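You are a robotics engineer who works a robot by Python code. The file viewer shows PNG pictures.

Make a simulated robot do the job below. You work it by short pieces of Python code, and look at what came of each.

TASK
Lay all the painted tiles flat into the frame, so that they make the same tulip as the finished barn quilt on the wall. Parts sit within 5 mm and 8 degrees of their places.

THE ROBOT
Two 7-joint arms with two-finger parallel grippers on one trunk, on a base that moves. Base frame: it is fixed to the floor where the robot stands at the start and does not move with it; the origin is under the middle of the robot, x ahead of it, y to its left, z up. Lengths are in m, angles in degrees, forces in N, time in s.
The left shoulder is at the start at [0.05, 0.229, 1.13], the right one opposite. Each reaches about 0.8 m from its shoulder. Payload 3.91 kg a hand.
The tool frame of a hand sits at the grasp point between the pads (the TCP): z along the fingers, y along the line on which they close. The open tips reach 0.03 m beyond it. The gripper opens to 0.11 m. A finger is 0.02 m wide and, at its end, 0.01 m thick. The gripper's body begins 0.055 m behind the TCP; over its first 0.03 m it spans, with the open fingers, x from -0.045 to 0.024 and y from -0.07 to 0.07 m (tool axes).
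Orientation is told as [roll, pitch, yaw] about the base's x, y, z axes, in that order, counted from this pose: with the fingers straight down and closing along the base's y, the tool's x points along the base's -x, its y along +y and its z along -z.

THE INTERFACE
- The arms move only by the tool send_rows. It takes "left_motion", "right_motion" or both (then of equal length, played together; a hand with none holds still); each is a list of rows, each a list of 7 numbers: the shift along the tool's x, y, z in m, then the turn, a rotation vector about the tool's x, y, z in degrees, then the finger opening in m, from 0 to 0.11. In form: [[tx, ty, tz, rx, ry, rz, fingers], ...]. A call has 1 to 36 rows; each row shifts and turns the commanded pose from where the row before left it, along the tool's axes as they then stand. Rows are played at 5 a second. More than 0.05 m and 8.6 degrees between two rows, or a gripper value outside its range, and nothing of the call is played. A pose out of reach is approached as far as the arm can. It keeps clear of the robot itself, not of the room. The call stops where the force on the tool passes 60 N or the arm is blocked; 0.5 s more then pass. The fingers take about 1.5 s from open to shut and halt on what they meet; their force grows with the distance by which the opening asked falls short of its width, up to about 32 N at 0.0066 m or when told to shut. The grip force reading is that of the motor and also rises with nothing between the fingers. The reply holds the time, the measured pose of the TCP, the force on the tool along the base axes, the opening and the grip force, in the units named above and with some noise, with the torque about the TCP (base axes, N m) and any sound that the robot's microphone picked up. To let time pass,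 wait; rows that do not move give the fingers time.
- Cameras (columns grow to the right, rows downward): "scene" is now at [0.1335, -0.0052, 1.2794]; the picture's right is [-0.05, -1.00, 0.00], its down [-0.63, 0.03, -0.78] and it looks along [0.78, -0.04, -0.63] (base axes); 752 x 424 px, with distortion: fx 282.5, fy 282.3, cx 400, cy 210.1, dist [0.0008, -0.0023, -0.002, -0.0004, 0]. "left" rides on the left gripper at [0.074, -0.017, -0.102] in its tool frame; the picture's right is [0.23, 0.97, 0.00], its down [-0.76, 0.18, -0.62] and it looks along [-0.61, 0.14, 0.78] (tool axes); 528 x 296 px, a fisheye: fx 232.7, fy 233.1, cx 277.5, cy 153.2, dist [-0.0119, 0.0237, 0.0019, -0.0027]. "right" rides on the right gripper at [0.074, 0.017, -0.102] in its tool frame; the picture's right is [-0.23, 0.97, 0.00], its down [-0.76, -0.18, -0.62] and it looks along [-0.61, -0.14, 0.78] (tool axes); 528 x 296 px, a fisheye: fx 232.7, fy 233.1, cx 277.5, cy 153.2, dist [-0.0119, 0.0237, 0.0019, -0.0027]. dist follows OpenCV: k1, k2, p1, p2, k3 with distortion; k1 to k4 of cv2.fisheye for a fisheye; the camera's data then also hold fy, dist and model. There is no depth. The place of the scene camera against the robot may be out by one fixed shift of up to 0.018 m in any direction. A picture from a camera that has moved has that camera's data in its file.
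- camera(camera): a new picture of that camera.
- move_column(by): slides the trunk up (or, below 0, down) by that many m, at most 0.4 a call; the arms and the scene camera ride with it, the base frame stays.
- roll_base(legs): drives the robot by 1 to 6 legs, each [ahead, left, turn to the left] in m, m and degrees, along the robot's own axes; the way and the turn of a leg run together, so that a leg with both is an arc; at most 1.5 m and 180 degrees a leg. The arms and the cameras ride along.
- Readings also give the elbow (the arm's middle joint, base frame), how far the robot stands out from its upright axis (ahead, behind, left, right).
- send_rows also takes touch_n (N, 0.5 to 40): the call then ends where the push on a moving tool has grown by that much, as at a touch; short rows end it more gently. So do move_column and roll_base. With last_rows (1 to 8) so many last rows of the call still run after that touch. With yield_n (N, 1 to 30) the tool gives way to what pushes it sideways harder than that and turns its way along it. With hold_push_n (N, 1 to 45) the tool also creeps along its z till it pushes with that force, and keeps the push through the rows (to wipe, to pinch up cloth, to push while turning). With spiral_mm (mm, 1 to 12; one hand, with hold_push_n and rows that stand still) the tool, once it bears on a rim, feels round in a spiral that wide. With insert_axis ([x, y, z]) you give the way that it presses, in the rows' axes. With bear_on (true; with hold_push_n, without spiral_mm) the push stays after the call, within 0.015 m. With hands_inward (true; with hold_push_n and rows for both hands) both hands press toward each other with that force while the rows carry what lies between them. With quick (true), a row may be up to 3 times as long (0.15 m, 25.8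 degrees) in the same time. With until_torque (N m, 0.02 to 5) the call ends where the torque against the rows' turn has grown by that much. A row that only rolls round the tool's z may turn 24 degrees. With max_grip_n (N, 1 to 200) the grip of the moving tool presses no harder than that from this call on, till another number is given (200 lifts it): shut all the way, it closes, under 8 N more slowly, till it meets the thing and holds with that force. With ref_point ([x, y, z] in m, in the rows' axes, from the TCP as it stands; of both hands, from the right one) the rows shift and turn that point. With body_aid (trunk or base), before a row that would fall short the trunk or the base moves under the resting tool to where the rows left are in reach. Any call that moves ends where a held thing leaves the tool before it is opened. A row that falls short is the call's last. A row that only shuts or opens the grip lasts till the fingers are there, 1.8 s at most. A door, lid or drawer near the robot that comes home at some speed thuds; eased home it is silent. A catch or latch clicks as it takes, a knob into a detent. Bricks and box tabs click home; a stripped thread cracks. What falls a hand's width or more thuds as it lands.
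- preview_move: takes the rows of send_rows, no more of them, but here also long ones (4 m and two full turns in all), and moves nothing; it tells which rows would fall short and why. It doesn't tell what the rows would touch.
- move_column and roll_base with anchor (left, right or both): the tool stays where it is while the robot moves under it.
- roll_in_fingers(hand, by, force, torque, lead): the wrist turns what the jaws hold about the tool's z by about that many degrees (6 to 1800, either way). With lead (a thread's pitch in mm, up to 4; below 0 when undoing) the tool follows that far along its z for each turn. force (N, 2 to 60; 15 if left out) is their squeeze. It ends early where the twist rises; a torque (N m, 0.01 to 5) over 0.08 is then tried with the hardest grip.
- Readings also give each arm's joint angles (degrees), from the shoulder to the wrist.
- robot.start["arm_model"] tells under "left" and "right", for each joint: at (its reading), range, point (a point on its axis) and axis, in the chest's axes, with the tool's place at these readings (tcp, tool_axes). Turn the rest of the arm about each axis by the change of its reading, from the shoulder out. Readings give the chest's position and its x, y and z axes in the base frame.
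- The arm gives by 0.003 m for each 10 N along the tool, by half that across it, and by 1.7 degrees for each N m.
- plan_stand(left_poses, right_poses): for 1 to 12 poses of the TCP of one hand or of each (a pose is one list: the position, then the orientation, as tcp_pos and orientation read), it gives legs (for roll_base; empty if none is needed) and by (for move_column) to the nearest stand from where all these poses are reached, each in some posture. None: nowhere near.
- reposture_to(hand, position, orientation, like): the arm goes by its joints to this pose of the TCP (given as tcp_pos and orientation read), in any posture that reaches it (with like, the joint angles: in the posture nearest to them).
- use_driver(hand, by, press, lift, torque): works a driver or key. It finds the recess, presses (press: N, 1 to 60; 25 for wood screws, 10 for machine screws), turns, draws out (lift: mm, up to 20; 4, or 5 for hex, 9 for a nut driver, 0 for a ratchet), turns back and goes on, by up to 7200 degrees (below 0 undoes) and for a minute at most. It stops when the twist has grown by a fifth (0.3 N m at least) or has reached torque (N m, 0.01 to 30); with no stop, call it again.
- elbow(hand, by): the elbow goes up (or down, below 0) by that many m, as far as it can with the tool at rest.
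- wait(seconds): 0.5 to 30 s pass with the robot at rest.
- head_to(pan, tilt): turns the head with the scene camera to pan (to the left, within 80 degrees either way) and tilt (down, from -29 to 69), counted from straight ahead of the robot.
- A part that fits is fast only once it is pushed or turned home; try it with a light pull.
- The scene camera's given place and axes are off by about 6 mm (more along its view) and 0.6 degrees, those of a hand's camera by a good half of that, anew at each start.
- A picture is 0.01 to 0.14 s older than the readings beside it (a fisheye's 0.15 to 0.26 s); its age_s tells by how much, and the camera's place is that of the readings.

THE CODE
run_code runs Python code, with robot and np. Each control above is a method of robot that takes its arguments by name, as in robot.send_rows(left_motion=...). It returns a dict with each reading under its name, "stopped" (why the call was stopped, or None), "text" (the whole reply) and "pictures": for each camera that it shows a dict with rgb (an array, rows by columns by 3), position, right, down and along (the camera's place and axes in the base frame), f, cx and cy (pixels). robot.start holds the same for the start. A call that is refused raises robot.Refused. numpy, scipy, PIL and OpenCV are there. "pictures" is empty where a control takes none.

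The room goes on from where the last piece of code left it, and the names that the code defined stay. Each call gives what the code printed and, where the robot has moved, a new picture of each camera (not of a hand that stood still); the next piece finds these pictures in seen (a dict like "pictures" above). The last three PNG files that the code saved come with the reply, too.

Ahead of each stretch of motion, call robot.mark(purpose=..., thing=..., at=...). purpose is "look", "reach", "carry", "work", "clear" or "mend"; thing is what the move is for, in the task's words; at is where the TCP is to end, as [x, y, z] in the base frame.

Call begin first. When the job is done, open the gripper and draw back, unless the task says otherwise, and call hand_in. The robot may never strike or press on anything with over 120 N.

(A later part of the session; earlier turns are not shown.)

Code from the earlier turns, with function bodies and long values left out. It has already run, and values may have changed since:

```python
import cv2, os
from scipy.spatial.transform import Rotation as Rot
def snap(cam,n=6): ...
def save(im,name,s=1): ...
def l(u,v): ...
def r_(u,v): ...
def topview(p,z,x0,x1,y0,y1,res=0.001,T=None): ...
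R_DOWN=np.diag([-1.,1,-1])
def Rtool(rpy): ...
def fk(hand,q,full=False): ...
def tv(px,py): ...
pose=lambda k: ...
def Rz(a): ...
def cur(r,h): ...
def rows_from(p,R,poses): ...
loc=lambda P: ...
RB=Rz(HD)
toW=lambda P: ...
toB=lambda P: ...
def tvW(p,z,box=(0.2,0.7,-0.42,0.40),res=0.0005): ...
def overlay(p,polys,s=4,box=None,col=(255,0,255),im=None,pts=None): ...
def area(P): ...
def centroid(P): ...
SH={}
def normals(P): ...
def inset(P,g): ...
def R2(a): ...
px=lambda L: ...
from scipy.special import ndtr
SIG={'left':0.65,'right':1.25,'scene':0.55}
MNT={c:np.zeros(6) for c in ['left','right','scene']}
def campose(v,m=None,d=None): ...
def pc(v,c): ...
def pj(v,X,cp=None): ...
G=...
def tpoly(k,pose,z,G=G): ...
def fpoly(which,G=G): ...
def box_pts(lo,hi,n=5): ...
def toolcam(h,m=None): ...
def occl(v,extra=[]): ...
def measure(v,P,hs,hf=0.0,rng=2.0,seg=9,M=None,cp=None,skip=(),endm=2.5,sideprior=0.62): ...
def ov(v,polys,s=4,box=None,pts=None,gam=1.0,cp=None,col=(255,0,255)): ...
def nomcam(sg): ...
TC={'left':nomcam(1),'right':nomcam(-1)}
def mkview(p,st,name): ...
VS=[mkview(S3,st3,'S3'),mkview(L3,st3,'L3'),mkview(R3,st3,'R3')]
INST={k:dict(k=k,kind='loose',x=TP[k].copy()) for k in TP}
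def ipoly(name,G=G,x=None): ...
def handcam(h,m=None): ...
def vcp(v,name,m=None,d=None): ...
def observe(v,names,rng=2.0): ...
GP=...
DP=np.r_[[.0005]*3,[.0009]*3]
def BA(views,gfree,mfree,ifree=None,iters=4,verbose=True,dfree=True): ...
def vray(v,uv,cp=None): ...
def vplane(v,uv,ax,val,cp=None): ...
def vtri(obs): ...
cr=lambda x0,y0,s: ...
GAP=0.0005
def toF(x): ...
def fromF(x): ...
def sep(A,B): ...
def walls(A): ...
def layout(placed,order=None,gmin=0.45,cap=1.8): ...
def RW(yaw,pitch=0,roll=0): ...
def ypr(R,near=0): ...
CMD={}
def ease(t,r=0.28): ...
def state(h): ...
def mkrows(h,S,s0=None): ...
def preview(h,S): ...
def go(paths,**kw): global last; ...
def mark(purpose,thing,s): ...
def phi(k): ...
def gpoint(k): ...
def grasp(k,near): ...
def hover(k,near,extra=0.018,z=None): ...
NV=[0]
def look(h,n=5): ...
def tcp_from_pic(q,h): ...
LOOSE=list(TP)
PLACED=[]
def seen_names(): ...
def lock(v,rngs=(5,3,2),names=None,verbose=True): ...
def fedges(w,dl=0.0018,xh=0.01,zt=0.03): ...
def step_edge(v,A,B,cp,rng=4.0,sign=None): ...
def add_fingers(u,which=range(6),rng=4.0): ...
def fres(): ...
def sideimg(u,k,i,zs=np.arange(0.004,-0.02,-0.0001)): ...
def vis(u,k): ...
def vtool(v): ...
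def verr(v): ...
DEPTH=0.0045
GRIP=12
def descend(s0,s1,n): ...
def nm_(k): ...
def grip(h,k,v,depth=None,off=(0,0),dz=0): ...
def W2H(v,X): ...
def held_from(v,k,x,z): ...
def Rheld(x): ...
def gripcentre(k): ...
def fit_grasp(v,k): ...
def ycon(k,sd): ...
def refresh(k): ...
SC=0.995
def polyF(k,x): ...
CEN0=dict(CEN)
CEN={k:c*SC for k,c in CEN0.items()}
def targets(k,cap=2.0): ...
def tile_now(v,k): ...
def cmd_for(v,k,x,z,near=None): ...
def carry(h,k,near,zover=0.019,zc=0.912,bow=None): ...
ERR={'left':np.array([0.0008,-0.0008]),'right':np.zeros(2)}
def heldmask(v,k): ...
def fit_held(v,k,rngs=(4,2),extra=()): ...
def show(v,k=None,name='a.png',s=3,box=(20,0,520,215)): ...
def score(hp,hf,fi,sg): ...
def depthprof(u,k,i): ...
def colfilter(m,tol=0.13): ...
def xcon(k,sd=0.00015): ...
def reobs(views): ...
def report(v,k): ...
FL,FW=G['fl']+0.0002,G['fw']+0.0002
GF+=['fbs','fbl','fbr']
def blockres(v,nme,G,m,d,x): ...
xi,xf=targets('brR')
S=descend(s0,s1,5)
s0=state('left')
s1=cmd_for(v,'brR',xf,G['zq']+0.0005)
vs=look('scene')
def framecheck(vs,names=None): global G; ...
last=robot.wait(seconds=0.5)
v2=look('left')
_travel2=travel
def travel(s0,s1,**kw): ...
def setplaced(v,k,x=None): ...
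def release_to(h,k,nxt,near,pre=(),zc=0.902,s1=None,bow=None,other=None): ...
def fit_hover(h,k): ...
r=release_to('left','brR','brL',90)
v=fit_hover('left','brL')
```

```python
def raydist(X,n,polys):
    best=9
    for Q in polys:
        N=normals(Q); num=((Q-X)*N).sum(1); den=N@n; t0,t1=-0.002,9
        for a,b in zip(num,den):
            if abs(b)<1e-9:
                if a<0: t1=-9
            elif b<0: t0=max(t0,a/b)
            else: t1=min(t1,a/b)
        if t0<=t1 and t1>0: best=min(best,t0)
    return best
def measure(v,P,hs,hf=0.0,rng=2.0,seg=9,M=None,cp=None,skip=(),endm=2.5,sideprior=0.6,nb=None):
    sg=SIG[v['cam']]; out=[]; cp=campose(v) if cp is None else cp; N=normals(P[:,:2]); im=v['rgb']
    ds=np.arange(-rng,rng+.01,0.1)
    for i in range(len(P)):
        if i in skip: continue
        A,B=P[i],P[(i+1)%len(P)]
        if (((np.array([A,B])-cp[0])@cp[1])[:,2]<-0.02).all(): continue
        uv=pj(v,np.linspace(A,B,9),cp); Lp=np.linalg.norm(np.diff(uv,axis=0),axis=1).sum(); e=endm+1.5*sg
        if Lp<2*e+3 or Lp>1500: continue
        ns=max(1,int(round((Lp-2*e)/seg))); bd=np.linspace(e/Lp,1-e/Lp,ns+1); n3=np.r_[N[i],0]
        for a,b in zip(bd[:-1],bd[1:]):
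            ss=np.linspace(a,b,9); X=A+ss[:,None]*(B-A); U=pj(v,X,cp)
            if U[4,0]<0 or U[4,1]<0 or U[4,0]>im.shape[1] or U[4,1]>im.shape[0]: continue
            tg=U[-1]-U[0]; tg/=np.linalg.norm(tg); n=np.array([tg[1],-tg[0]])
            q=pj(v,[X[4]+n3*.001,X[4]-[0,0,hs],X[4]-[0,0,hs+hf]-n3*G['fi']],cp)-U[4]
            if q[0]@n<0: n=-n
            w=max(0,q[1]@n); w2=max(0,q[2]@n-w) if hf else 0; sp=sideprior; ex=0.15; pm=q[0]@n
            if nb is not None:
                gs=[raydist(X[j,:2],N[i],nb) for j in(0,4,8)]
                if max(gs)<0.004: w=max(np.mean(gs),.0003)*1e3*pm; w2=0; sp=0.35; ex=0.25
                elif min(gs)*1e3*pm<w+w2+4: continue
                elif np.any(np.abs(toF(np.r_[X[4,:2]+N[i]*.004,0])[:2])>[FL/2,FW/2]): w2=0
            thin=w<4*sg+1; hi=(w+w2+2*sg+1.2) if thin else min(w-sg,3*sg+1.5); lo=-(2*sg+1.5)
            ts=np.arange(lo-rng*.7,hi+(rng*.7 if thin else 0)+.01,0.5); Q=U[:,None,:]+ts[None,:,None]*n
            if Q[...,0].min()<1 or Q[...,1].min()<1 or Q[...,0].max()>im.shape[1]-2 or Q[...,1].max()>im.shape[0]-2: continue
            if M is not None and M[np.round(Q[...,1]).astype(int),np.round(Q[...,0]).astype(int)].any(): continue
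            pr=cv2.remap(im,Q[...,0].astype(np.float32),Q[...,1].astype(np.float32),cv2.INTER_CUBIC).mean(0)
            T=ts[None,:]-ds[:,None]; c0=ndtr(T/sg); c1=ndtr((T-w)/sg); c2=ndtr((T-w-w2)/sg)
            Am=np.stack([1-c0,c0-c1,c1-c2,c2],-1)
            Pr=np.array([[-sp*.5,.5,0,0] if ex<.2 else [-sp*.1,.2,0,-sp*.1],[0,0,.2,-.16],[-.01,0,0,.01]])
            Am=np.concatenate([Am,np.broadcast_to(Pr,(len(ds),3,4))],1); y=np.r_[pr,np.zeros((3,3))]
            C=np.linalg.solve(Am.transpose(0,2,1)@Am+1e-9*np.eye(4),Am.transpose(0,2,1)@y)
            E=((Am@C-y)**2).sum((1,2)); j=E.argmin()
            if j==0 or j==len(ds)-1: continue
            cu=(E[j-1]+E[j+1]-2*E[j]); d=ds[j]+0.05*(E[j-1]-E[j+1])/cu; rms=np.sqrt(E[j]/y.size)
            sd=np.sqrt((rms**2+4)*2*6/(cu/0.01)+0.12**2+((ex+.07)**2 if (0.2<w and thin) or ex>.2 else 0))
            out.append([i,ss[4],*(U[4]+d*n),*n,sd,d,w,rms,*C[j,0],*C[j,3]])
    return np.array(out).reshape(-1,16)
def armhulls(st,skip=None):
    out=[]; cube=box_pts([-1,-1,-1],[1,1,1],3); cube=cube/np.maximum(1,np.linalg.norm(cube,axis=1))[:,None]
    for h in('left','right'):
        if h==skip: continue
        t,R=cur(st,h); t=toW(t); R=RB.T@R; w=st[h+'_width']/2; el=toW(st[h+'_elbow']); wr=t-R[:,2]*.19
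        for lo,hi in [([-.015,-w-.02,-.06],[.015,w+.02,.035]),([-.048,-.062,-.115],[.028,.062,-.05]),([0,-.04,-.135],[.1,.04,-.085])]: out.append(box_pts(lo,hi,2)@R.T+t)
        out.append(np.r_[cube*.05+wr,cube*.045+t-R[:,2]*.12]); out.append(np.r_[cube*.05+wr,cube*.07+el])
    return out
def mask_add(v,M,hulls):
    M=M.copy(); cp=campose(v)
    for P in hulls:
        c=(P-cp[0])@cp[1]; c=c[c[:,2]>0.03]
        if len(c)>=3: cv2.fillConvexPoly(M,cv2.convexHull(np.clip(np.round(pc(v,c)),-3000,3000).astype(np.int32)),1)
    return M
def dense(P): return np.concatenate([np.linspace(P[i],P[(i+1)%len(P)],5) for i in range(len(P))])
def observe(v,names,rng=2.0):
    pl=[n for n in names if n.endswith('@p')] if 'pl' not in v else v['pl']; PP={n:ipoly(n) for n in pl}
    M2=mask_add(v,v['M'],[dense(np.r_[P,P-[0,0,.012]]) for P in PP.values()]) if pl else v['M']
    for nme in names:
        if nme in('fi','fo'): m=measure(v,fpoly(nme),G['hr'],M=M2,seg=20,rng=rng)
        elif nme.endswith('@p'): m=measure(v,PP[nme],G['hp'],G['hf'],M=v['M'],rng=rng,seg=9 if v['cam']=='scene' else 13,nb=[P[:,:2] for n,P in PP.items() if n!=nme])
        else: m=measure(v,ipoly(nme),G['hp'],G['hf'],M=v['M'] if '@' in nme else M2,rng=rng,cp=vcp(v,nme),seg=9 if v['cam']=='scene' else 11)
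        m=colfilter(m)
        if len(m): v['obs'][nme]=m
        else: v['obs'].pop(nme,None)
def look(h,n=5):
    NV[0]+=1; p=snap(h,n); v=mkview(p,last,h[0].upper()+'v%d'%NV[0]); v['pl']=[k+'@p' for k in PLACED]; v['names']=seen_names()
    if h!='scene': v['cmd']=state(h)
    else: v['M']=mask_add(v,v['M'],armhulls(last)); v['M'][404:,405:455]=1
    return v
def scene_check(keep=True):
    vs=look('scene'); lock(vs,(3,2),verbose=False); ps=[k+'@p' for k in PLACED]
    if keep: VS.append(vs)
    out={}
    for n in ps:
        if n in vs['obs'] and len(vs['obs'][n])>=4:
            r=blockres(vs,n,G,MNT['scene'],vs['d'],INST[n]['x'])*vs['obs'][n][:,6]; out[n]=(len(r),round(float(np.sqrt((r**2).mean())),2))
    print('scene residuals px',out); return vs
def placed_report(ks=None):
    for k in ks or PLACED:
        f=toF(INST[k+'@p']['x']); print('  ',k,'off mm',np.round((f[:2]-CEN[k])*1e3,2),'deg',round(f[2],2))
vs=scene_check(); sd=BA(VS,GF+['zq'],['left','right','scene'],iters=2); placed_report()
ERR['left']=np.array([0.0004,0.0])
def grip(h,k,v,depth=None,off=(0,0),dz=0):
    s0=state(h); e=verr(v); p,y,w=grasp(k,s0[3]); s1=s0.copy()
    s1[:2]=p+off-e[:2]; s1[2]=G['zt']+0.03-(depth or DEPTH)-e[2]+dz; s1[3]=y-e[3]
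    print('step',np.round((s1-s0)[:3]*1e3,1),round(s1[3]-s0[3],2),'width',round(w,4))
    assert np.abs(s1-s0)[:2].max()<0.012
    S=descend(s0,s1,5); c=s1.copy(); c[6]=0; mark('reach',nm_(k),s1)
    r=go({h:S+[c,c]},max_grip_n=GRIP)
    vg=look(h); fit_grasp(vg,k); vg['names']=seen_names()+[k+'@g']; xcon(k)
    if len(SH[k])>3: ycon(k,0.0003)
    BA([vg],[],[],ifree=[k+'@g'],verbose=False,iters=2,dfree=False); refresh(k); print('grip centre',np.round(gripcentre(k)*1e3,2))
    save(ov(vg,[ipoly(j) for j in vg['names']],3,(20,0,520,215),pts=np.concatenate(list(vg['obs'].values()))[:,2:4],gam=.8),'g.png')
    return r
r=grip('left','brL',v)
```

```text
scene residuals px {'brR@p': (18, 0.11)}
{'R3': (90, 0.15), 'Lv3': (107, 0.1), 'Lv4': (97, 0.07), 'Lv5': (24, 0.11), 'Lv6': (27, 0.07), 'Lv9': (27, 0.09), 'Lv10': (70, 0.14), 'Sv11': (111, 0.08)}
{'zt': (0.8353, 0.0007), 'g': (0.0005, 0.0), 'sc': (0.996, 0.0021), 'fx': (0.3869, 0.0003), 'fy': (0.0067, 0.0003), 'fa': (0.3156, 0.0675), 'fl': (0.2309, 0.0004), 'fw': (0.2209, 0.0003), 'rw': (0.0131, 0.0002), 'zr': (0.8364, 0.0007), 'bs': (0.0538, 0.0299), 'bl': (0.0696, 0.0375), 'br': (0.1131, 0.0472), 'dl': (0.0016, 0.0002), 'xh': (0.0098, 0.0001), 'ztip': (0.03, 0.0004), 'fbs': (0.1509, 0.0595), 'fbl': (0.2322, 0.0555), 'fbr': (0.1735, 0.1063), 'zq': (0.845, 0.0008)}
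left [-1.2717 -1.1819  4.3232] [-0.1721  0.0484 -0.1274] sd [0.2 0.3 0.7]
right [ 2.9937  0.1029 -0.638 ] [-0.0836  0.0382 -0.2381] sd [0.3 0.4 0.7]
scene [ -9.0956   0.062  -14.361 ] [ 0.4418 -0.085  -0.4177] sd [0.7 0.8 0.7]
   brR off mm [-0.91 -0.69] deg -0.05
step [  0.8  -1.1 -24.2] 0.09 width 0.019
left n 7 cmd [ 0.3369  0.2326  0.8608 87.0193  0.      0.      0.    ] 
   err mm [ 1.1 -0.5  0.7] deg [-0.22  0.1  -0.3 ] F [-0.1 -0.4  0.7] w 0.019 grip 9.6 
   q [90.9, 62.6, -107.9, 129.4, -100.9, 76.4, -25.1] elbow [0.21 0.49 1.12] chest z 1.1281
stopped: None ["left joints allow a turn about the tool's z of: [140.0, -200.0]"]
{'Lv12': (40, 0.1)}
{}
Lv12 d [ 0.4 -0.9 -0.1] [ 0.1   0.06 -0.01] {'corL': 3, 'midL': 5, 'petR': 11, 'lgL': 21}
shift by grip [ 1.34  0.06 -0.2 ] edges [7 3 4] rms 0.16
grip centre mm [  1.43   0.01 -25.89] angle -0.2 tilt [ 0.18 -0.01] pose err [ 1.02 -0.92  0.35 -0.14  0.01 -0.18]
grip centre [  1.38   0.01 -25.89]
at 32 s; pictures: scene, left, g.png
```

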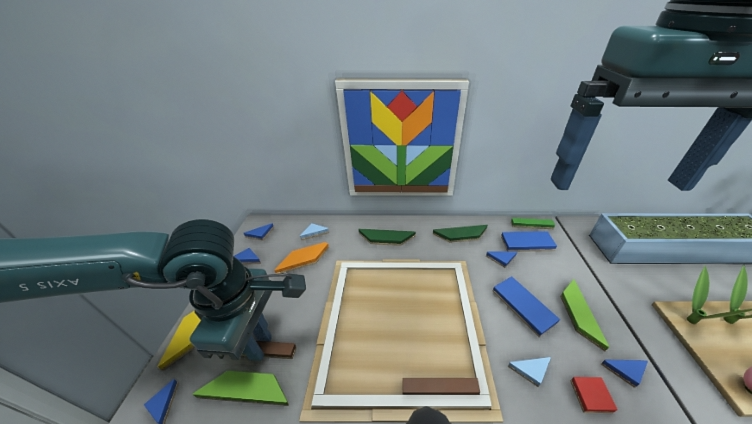

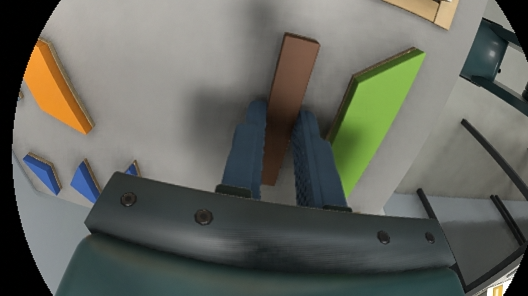

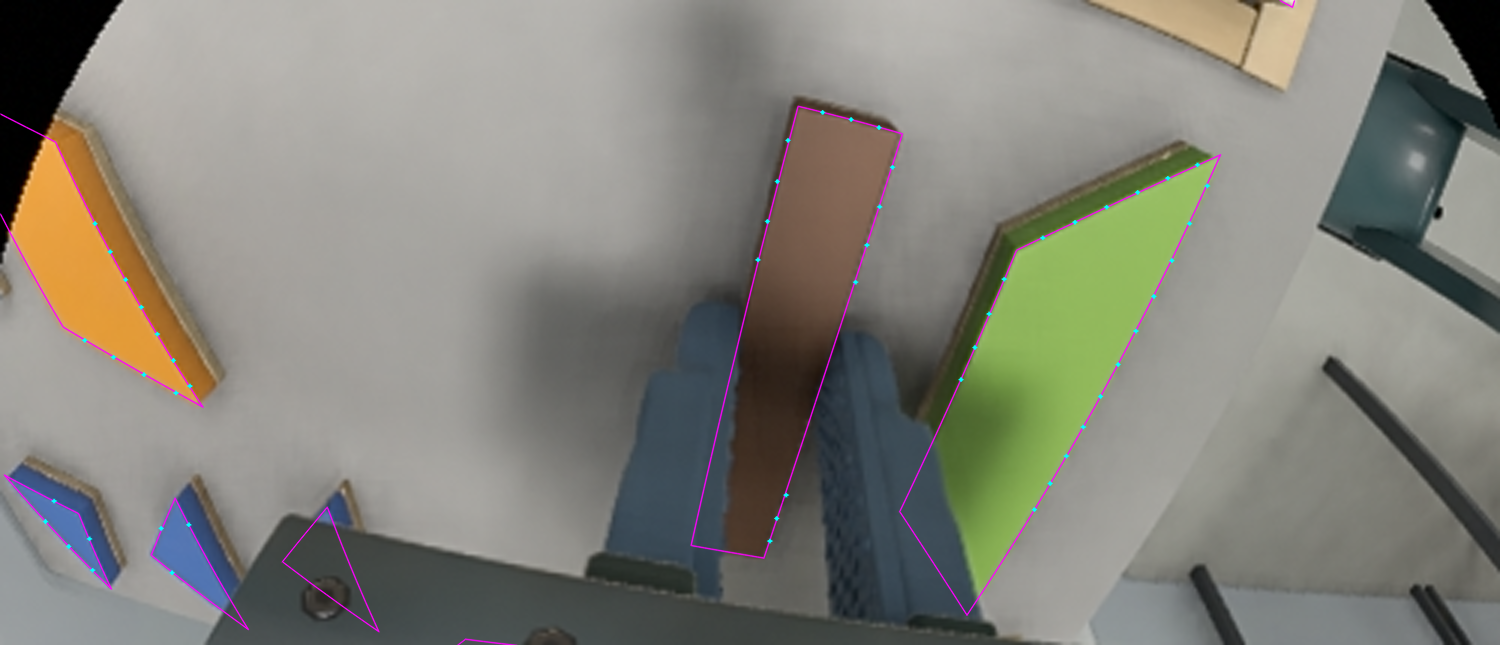

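```python
def sync():
    global SC,CEN,FL,FW,GAP
    SC=G['sc']; CEN={k:c*SC for k,c in CEN0.items()}; FL,FW=G['fl'],G['fw']; GAP=G['g']
sync()
def fit_held(v,k,rngs=(4,2),keep=True):
    n=k+'@h'; M0=occl(v); v['M']=occl(v,[heldmask(v,k)]); lock(v,rngs,verbose=False); M1=occl(v,[heldmask(v,k)]); v['M']=M1; lock(v,(2,))
    v['M']=M0; I=INST[n]; x0=I['x'].copy(); pr=I['prior']; I['prior']=(x0.copy(),np.array([.001,.001,1,.0003,.3,.3]))
    for rng in (3,2): observe(v,[n],rng); BA([v],[],[],ifree=[n],verbose=False,dfree=False)
    r=blockres(v,n,G,MNT[v['cam']],v['d'],I['x'])*v['obs'][n][:,6]; v['xh']=I['x'].copy()
    print('in hand change',np.round((I['x']-x0)*[1e3,1e3,1,1e3,1,1],2),'edges',np.bincount(v['obs'][n][:,0].astype(int)),'rms',r.std().round(2))
    I['x']=x0; I['prior']=pr; v['M']=M1; v['held']=v['obs'].pop(n)
    if keep: VS.append(v)
    ps=[j+'@p' for j in PLACED if j+'@p' in v['obs']]
    if ps:
        b={j:INST[j]['x'].copy() for j in ps}; BA(VS[-14:],[],[],ifree=ps,verbose=False,iters=2)
        print('neighbours moved by',{j:np.round((INST[j]['x']-b[j])*[1e3,1e3,1],1).tolist() for j in ps if np.abs((INST[j]['x']-b[j])*[1e3,1e3,1]).max()>.15})
    report(v,k); T,_=tile_now(v,k); gaps(k,np.r_[T[:2],T[3]])
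def gaps(k,x):
    f=toF(np.array(x)); A=polyF(k,f) if k[:2] not in('br','re','st') else polyF(k,np.r_[f[:2],(f[2]+45)%90-45])
    o={n:g for n,(g,_) in zip(['far','near','left','right'],walls(A))}; o.update({j:sep(polyF(j,toF(INST[j+'@p']['x'])),A)[0] for j in PLACED if j!=k})
    print('gaps mm',{j:round(float(g)*1e3,1) for j,g in o.items() if g<0.005})
def carry(h,k,near,zover=0.017,zc=0.908,bow=None):
    v=INST[k+'@h']['vg']; xi,xf=targets(k); s1=cmd_for(v,k,xi,G['zq']+zover,near); s1[:2]+=verr(v)[:2]-ERR[h]; s1[2]+=verr(v)[2]
    S=travel(state(h),s1,zc=zc,bow=bow); t=preview(h,S); print(len(S),t); assert t=='every row is in reach'
    mark('carry',nm_(k),cmd_for(v,k,xf,G['zq'],near)); r=go({h:S})
    v=look(h); fit_held(v,k); show(v,k); return v
v=carry('left','brL',90)
```

```text
target brL [-0.55 -0.04  0.08 -0.11  1.46] least room later 1.29
12 every row is in reach
left n 12 cmd [ 0.2816  0.0594  0.8878 90.6504  0.      0.      0.    ] 
   err mm [1.9 3.8 7.5] deg [-0.05 -0.2   0.1 ] F [-0.1  0.6  0.1] w 0.0031 grip 0.0 
   q [91.8, 27.6, -102.2, 130.8, -96.1, 80.6, 14.2] elbow [0.34 0.36 1.14] chest z 1.1331
stopped: stopped in row 10 (left hand): the held thing left the tool; the commanded pose is now the measured one ["left joints allow a turn about the tool's z of: [180.0, -160.0]", 'stopped in row 10 (left hand): the held thing left the tool; the commanded pose is now the measured one']
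{'Lv13': (44, 0.06)}
{}
Lv13 d [-0.8 -2.8 -3.9] [-0.03 -0.06  0.06] {'midL': 2, 'skyL': 3, 'petR': 9, 'brR@p': 4, 'fi': 12, 'fo': 14}
Traceback (most recent call last):
  File "code39", line 28, in <module>
    v=carry('left','brL',90)
  File "code39", line 27, in carry
    v=look(h); fit_held(v,k); show(v,k); return v
               ~~~~~~~~^^^^^
  File "code39", line 10, in fit_held
    r=blockres(v,n,G,MNT[v['cam']],v['d'],I['x'])*v['obs'][n][:,6]; v['xh']=I['x'].copy()
      ~~~~~~~~^^^^^^^^^^^^^^^^^^^^^^^^^^^^^^^^^^^
  File "code34", line 5, in blockres
    o=v['obs'][nme]; P=ipoly(nme,G,x); i=o[:,0].astype(int); A=P[i]; B=P[(i+1)%len(P)]
      ~~~~~~~~^^^^^
KeyError: 'brL@h'
at 34 s; pictures: scene, left
```

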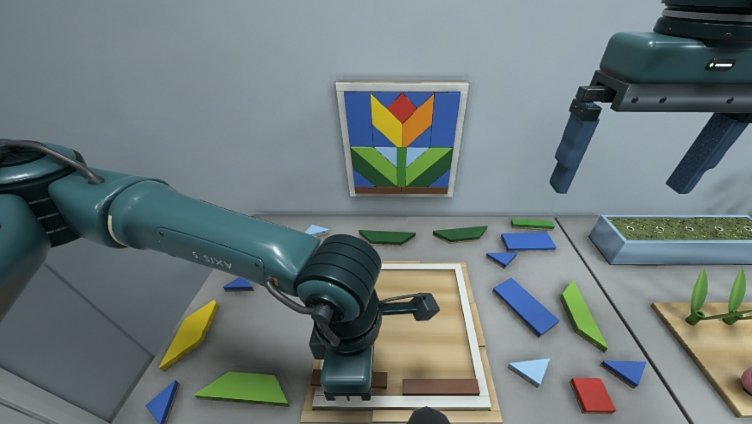

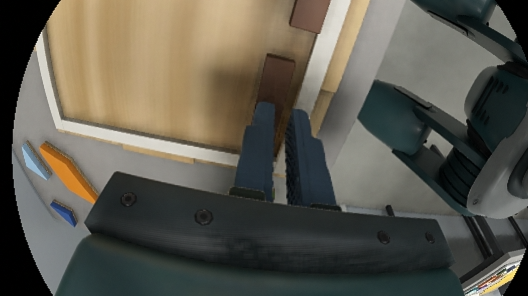

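```python
print(last['text'])
last=robot.wait(seconds=0.5)
v=look('left'); lock(v,(5,3,2)); print(verr(v)*[1e3,1e3,1e3,1,1,1],last['left_width'])
vs=look('scene'); lock(vs,(3,2))
save(np.concatenate([ov(v,[],6,(190,0,360,200),gam=.7),ov(vs,[],8,(290,274,420,424),gam=.7)],1),'a.png')
vg=INST['brL@h']['vg']; vg1=INST['brR@h']['vg']
save(np.concatenate([ov(u,list(fedges(u['w'],G['dl'],G['xh'],G['ztip'])),10,(240,85,325,155),gam=.55,cp=toolcam('left')) for u in(vg1,vg)],1),'b.png')
```

```text
t: 33.9
left_tcp_pos: [0.6065, -0.21, 0.8953]
left_orientation: [0.1, -0.2, 103.3]
left_ft_force: [-0.2, 0.6, 0.1]
left_moment: [0.0, -0.02, 0.0]
left_width: 0.0031
left_finger_force: 0.0
left_joint angles: [91.8, 27.6, -102.2, 130.8, -96.1, 80.6, 14.2]
left_elbow: [0.5942, 0.0864, 1.1359]
right_tcp_pos: [0.7416, -0.4581, 1.1611]
right_orientation: [0.0, 0.0, 12.7]
right_ft_force: [0.0, -0.4, -0.7]
right_moment: [0.01, 0.01, 0.0]
right_width: 0.1101
right_finger_force: 0.0
right_joint angles: [111.9, 49.8, -73.5, 110.6, -62.9, 114.7, -111.0]
right_elbow: [0.6848, -0.7234, 1.2191]
left joints allow a turn about the tool's z of: [180.0, -160.0]
trunk travel left (down, up): [-0.353, 0.15]
robot x, y, heading: [0.3435, -0.3339, 12.8]
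stands out: [0.405, 0.295, 0.416, 0.52]
chest position: [0.3445, -0.3346, 1.1331]
chest axes: [[0.9757, 0.2193, 0.0001], [-0.2193, 0.9757, 0.0], [-0.0001, 0.0, 1.0]]
head pan, tilt: [0.1, 38.9]
stopped in row 10 (left hand): the held thing left the tool; the commanded pose is now the measured one
{'Lv14': (47, 0.07)}
{}
Lv14 d [-0.2  0.7 -0.2] [-0.03 -0.02  0.03] {'midL': 2, 'skyL': 4, 'petR': 9, 'brR@p': 4, 'fi': 14, 'fo': 14}
[ 0.3694  0.7994 -0.9372  0.055   0.0649 -0.0737] 0.0
{'Sv15': (113, 0.1)}
{}
Sv15 d [0.3 0.2 0.1] [-0.02  0.02  0.  ] {'topR': 9, 'petL': 11, 'lgL': 21, 'rectL': 6, 'lgR': 10, 'skyR': 10, 'corR': 10, 'red': 11, 'brR@p': 18, 'fi': 2, 'fo': 5}
at 34 s; pictures: scene, left, b.png
```

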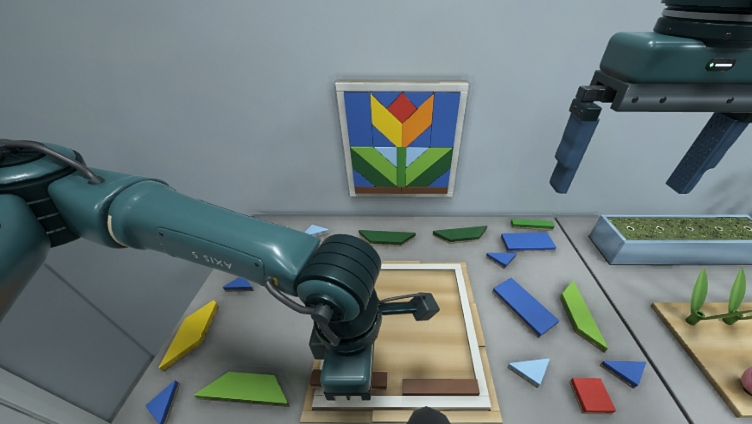

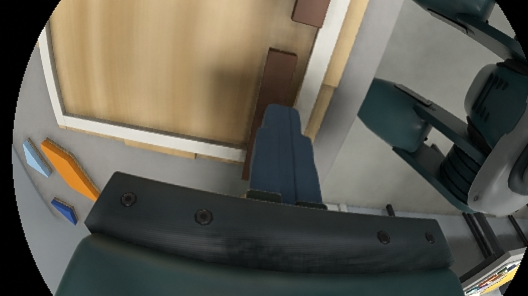

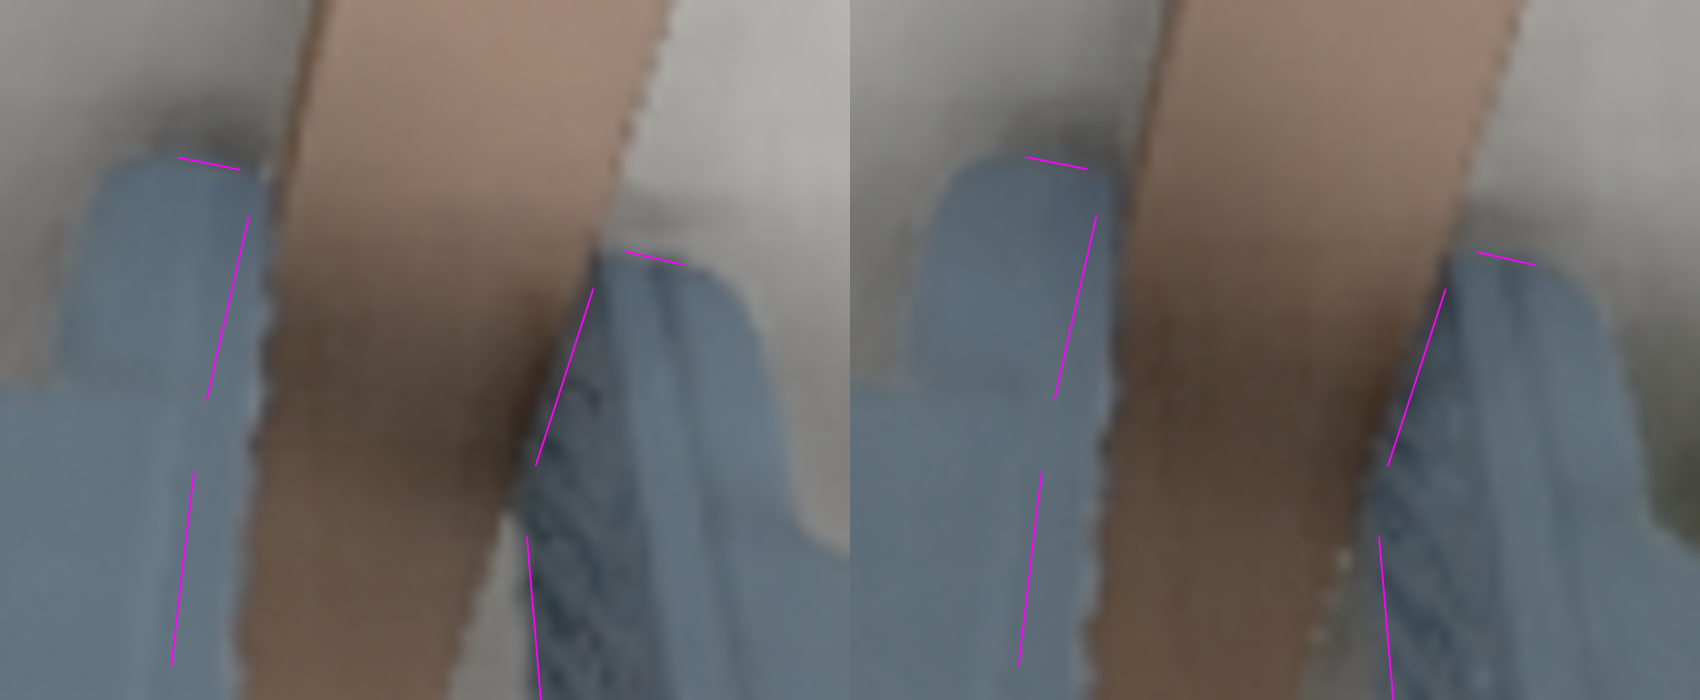

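```python
def fingerface(u,sg,x=0.01,m=None):
    ys=np.arange(-0.004,0.022,0.0001); zs=np.arange(-0.012,0.038,0.0001); Y,Z=np.meshgrid(ys,zs)
    X=np.c_[np.full(Y.size,x),sg*(Y.ravel()+u['w']/2),Z.ravel()]; U=pj(u,X,toolcam(u['cam'],m)).astype(np.float32).reshape(Y.shape+(2,))
    im=cv2.remap(u['rgb'],U[...,0],U[...,1],cv2.INTER_CUBIC); im=255*(np.clip(im,0,255)/160).clip(0,1)**.7
    for c_ in(40,140): im[::4,c_]=(255,0,255)
    for r_ in(120,420): im[r_,::4]=(255,0,255)
    return im
vs_=[VS[1],VS[3],[u for u in VS if u['name']=='Lv5'][0],vg,v]; print([u['w'] for u in vs_])
save(np.concatenate([np.concatenate([fingerface(u,sg) for u in vs_],1) for sg in(1,-1)]),'b.png',1)
save(np.concatenate([ov(v,[],6,(190,0,360,200),gam=.7),ov(vs,[],8,(290,274,420,424),gam=.7)],1)[::1,::1],'c.png')
```

```text
[0.1098, 0.0365, 0.0187, 0.019, 0.0]
at 34 s; pictures: b.png
```

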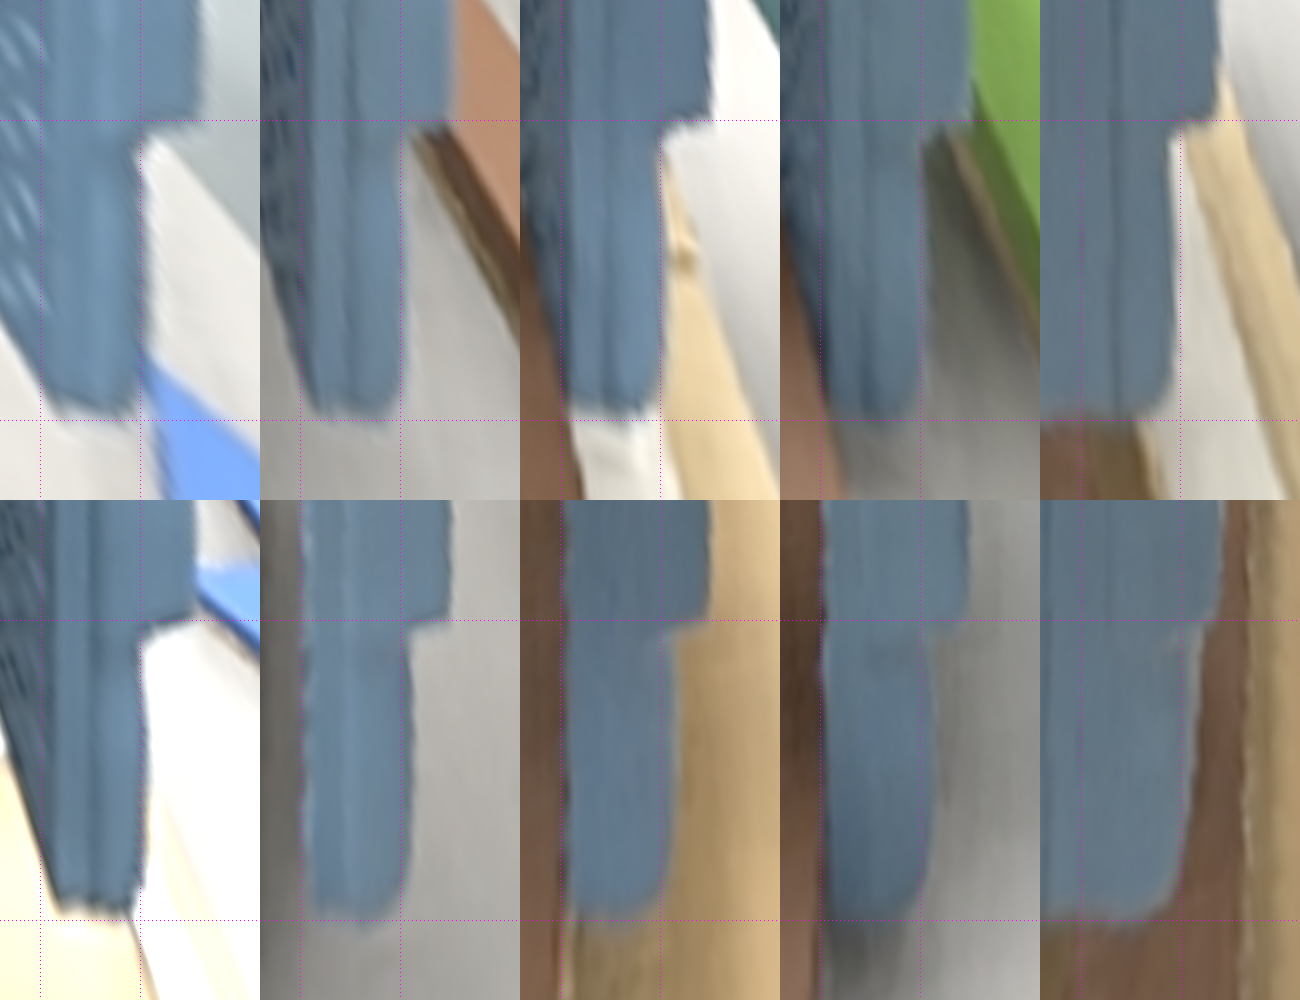

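```python
DEPTH=0.007
_ipoly=ipoly
def ipoly(name,G=G,x=None):
    if name in INST and INST[name]['kind']=='free':
        I=INST[name]; x=I['x'] if x is None else x
        return tpoly(I['k'],np.zeros(3),0,G)@Rheld(x).T+[x[0],x[1],x[3]]
    return _ipoly(name,G,x)
A=vplane(v,[(269.5,51),(296.5,56.5)],2,0.845); B=vplane(vs,[(312,369),(310,385)],2,0.852); A2=vplane(vs,[(387,372.5),(386,388.5)],2,0.845); print(A,B,A2)
c=(A.mean(0)+B.mean(0))/2; d=B.mean(0)-A.mean(0)
INST['brL@f']=dict(k='brL',kind='free',x=np.array([c[0],c[1],np.degrees(np.arctan2(-d[0],d[1])),0.8485,3.8,0]))
INST['brL@f']['prior']=(INST['brL@f']['x'].copy(),np.array([.005,.005,3,.001,.7,.3]))
Ms=vs['M']; vs['M']=np.zeros_like(Ms); vs['M'][:400,321:373]=1
for rng in(4,3,2):
    for u in(v,vs): observe(u,['brL@f'],rng)
    BA([v,vs],[],[],ifree=['brL@f'],verbose=False,dfree=False)
print(INST['brL@f']['x'],[len(u['obs'].get('brL@f',[])) for u in(v,vs)]); print(ipoly('brL@f'))
save(np.concatenate([ov(v,[ipoly('brL@f'),ipoly('brR@p'),ipoly('fi')],5,(200,0,360,200),gam=.7,pts=v['obs']['brL@f'][:,2:4]),ov(vs,[ipoly('brL@f'),ipoly('fi')],8,(290,299,420,424),gam=.7)],1),'d.png')
```

```text
[[0.2992 0.0276 0.845 ]
 [0.2817 0.027  0.845 ]] [[0.2997 0.1362 0.852 ]
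 [0.2785 0.1338 0.852 ]] [[0.2986 0.0268 0.845 ]
 [0.2774 0.0274 0.845 ]]
[0.2894 0.0816 1.4597 0.8481 4.2133 0.0141] [6, 4]
[[0.2785 0.1355 0.852 ]
 [0.2813 0.0272 0.8441]
 [0.3002 0.0277 0.8441]
 [0.2975 0.1359 0.8521]]
at 34 s; pictures: d.png
```

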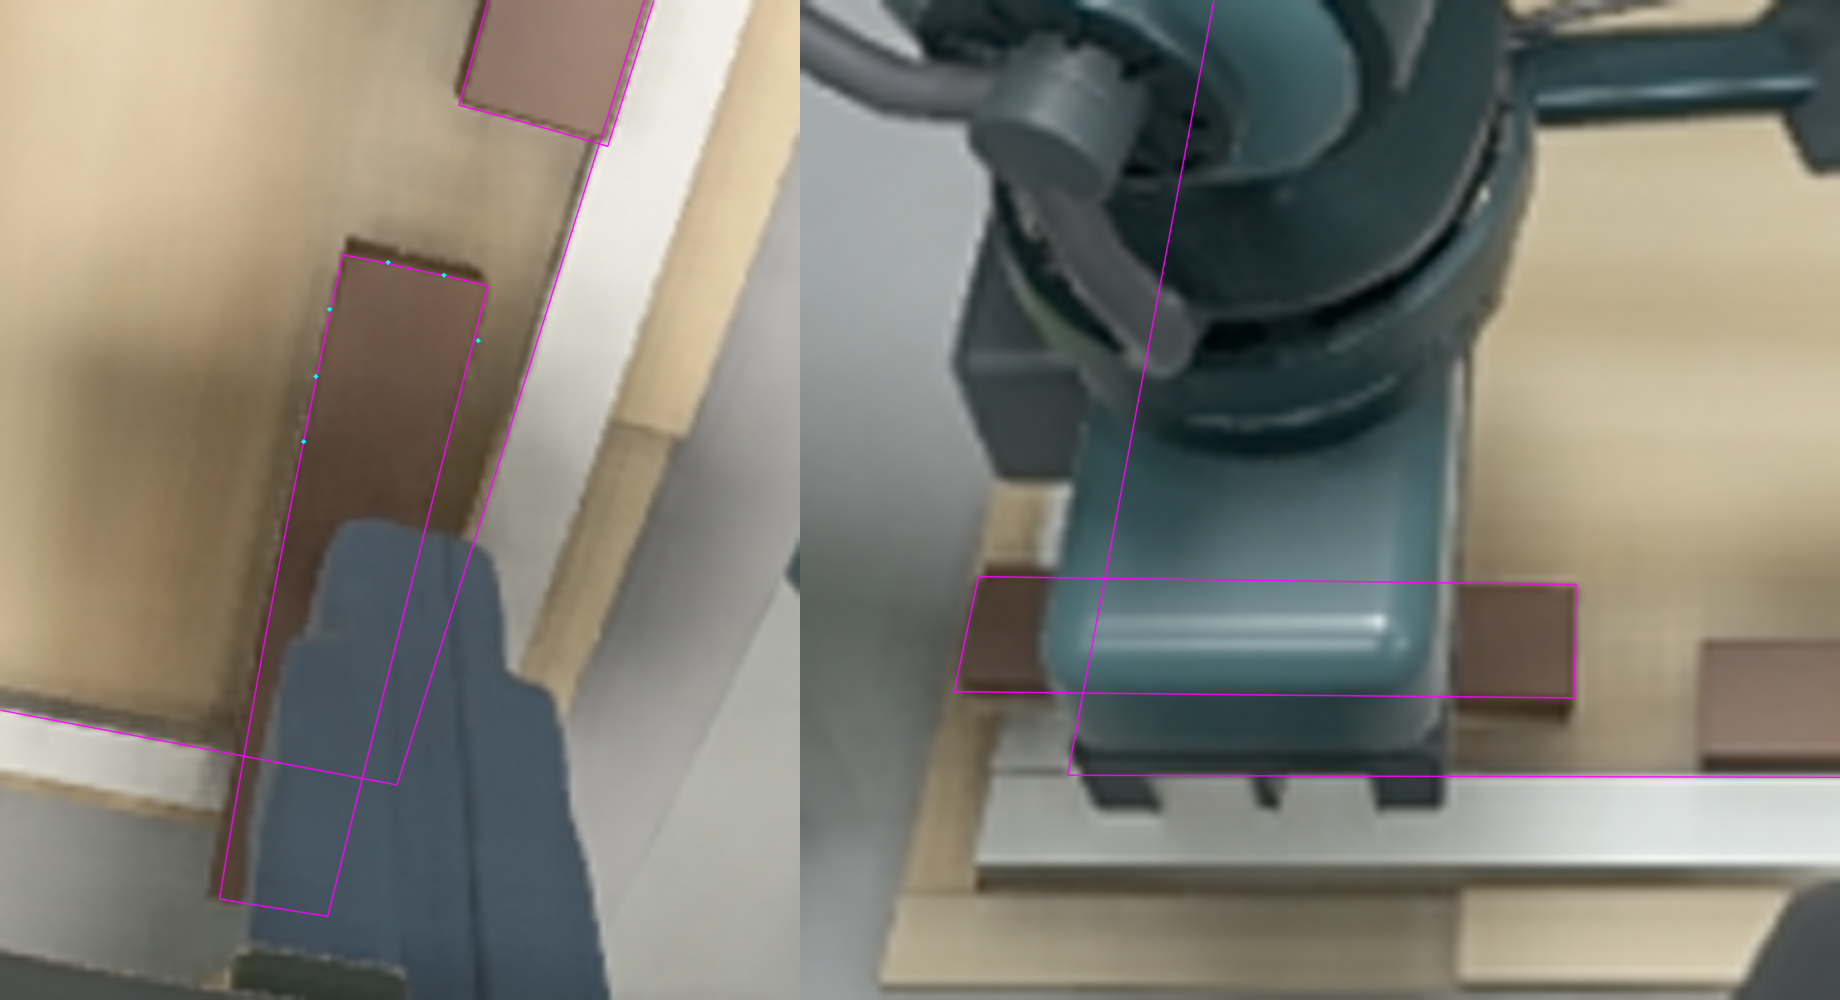

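```python
xf_=INST['brL@f']['x']; xf_[0]=0.2901; xf_[2]=0.7
n=Rheld(xf_)[:,2]; s0=state('left'); e=verr(v)
s1=np.r_[np.array([xf_[0],xf_[1],xf_[3]])+n*(0.03-DEPTH)-e[:3]*[.5,.5,1],90.7,-4.2,0,0.037]
sm=s1.copy(); sm[:3]+=n*0.02
S=[s0+(sm-s0)*u for u in ease(np.arange(1,5)/4,.4)]
for s in S: s[6]=0.037
S+=descend(sm,s1,4); c=s1.copy(); c[6]=0
mark('mend',nm_('brL'),s1); GRIP=15
r=go({'left':S+[c,c]},max_grip_n=GRIP)
vg=look('left'); vg['M']=occl(vg,[np.r_[ipoly('brL@f'),ipoly('brL@f')-[0,0,.015]]]); lock(vg,(4,2)); M1=vg['M']; vg['M']=occl(vg)
INST['brL@f']['prior']=(xf_.copy(),np.array([.003,.003,2,.0005,.4,.2]))
for rng in(4,2): observe(vg,['brL@f'],rng); BA([vg],[],[],ifree=['brL@f'],verbose=False,dfree=False)
x=INST['brL@f']['x']; print(x,np.bincount(vg['obs']['brL@f'][:,0].astype(int)))
t,R=vtool(vg); Rh=R_DOWN@R.T@Rheld(x); c=W2H(vg,[x[0],x[1],x[3]]); nn=Rh[:,2]; rv=np.array([-nn[1],nn[0],0]); Rr=Rot.from_rotvec(rv).as_matrix().T@Rh
xh=np.array([c[0],c[1],np.degrees(np.arctan2(Rr[1,0],Rr[0,0])),c[2],*np.degrees(rv[:2])]); print(xh*[1e3,1e3,1,1e3,1,1])
INST['brL@h'].update(x=xh.copy(),prior=(xh.copy(),np.array([.001,.001,1,.0005,.4,.4])),vg=vg)
save(ov(vg,[ipoly(j) for j in seen_names()+['brL@f']],3,(20,0,520,215),pts=np.concatenate(list(vg['obs'].values()))[:,2:4],gam=.8),'g.png')
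```

```text
left n 10 cmd [ 0.2899  0.0795  0.8719 90.7    -4.2     0.      0.    ] 
   err mm [ 0.7  1.3 -0.6] deg [-0.   0.1  0.2] F [-0.1 -0.2  0.3] w 0.0188 grip 15.6 
   q [90.1, 28.0, -105.8, 129.1, -99.1, 81.7, 12.6] elbow [0.33 0.36 1.13] chest z 1.1331
stopped: None ["left joints allow a turn about the tool's z of: [180.0, -160.0]"]
{'Lv16': (45, 0.1)}
{}
Lv16 d [ 0.2  0.1 -0.3] [-0.02 -0.12 -0.02] {'skyL': 2, 'petR': 10, 'fi': 13, 'fo': 15, 'midL': 5}
[0.2906 0.0816 0.4091 0.8481 4.151  0.0177] [7 3 4]
[ -0.9707  -0.0401 -90.2882 -22.0793  -0.0399  -0.0949]
at 38 s; pictures: scene, left, g.png
```

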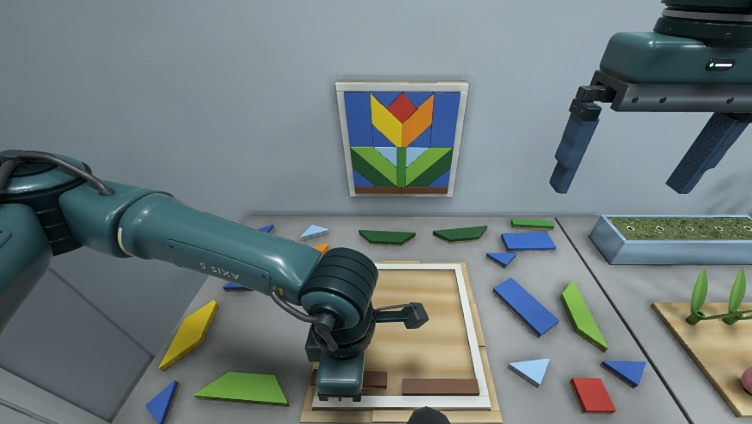

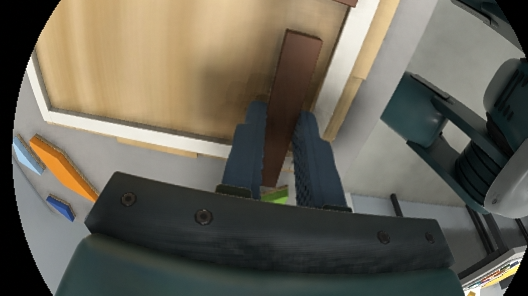

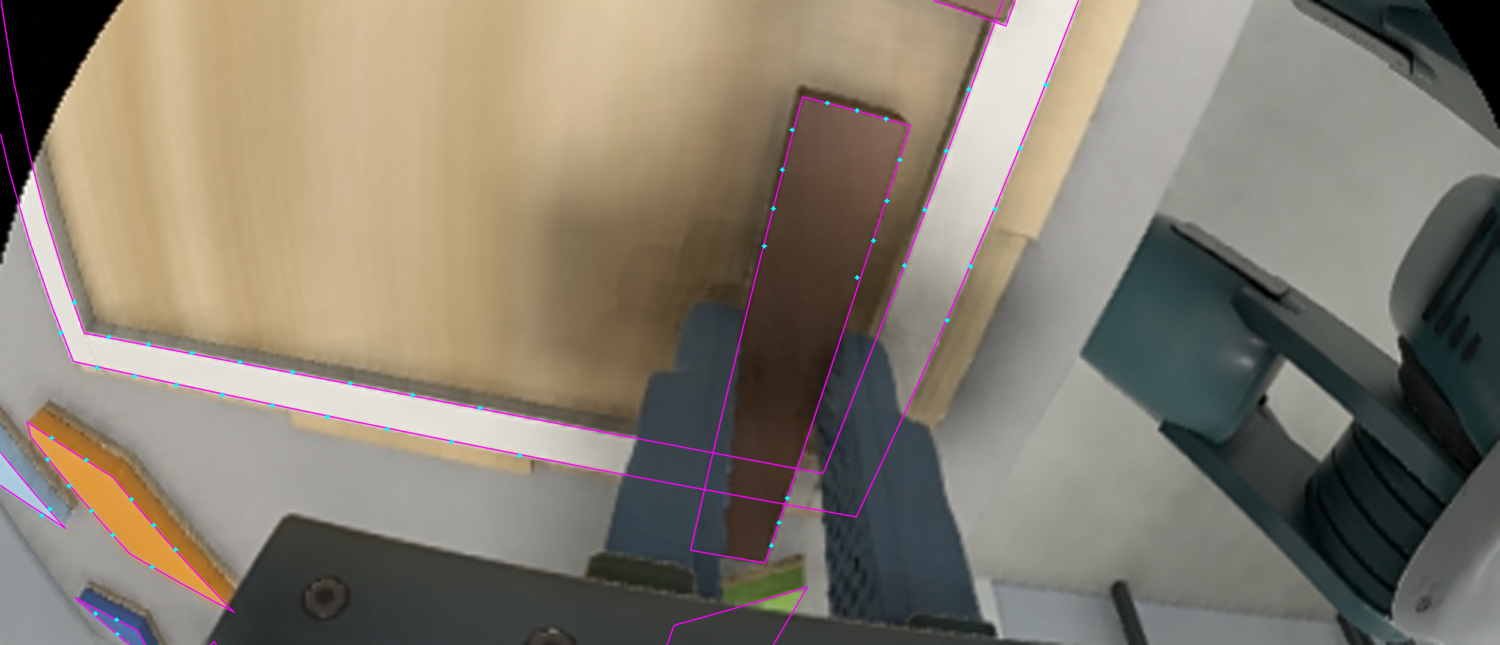

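```python
def cmd_abs(k,x,z,near,pitch=0,e=np.zeros(6)):
    xh=INST[k+'@h']['x']; per=90 if k=='red' else 180 if k[:2] in('br','re','st') else 360
    Rw=RW(0,pitch)@R_DOWN@Rheld(xh); y=x[2]-np.degrees(np.arctan2(Rw[1,0],Rw[0,0])); y=near+(y-near+per/2)%per-per/2
    t=np.r_[x[:2],z]-RW(y,pitch)@R_DOWN@[xh[0],xh[1],xh[3]]
    return np.r_[t-e[:3],y-e[3],pitch,0,0]
xi,xf=targets('brL'); xi[1]+=0.0008
s1=cmd_abs('brL',xi,G['zq']+0.0085,90,0,verr(vg)); print(verr(vg),s1)
S=travel(state('left'),s1,zc=s1[2]+0.005,N=8); print(np.array(S))
mark('carry',nm_('brL'),cmd_abs('brL',xf,G['zq'],90)); r=go({'left':S})
v=look('left'); fit_held(v,'brL'); show(v,'brL')
```

```text
target brL [-0.55 -0.04  0.08 -0.11  1.46] least room later 1.29
[ 0.0007  0.0015 -0.0017 -0.0016  0.144   0.007 ] [ 0.2814  0.0611  0.8772 90.6054  0.      0.      0.    ]
[[ 0.2899  0.0795  0.8731 90.7    -4.2     0.      0.    ]
 [ 0.2899  0.0793  0.8771 90.6993 -4.168   0.      0.    ]
 [ 0.2883  0.0759  0.8811 90.6818 -3.3923  0.      0.    ]
 [ 0.2861  0.0712  0.8822 90.6576 -2.3154  0.      0.    ]
 [ 0.2839  0.0665  0.8818 90.6333 -1.2385  0.      0.    ]
 [ 0.2818  0.0621  0.8797 90.6104 -0.2225  0.      0.    ]
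 [ 0.2814  0.0611  0.8777 90.6054  0.      0.      0.    ]
 [ 0.2814  0.0611  0.8772 90.6054  0.      0.      0.    ]
 [ 0.2814  0.0611  0.8772 90.6054  0.      0.      0.    ]
 [ 0.2814  0.0611  0.8772 90.6054  0.      0.      0.    ]]
left n 10 cmd [ 0.2814  0.0611  0.8772 90.6054  0.      0.      0.    ] 
   err mm [ 1.2  0.7 -0.2] deg [-0.41  0.3   0.2 ] F [-0.1  0.4  0.3] w 0.0188 grip 16.2 
   q [89.2, 27.2, -103.8, 130.4, -99.8, 79.4, 14.4] elbow [0.33 0.35 1.12] chest z 1.1331
stopped: None ["left joints allow a turn about the tool's z of: [190.0, -160.0]"]
{'Lv17': (40, 0.1)}
{}
Lv17 d [ 0.  -0.   0.1] [-0.08 -0.13 -0.04] {'midL': 2, 'skyL': 2, 'petR': 9, 'brR@p': 3, 'fi': 10, 'fo': 14}
in hand change [-0.2  -0.02  0.11 -0.02 -0.01 -0.01] edges [7 3 4] rms 0.09
neighbours moved by {}
tile off nominal mm [ 0.54 -0.81] deg -0.36 over seat 9.8 tilt [0.04 0.2 ] pose err [ 1.17  0.12 -0.39 -0.36  0.29  0.08]
gaps mm {'near': 1.6, 'left': 2.1, 'brR': 0.7}
at 40 s; pictures: scene, left, a.png
```

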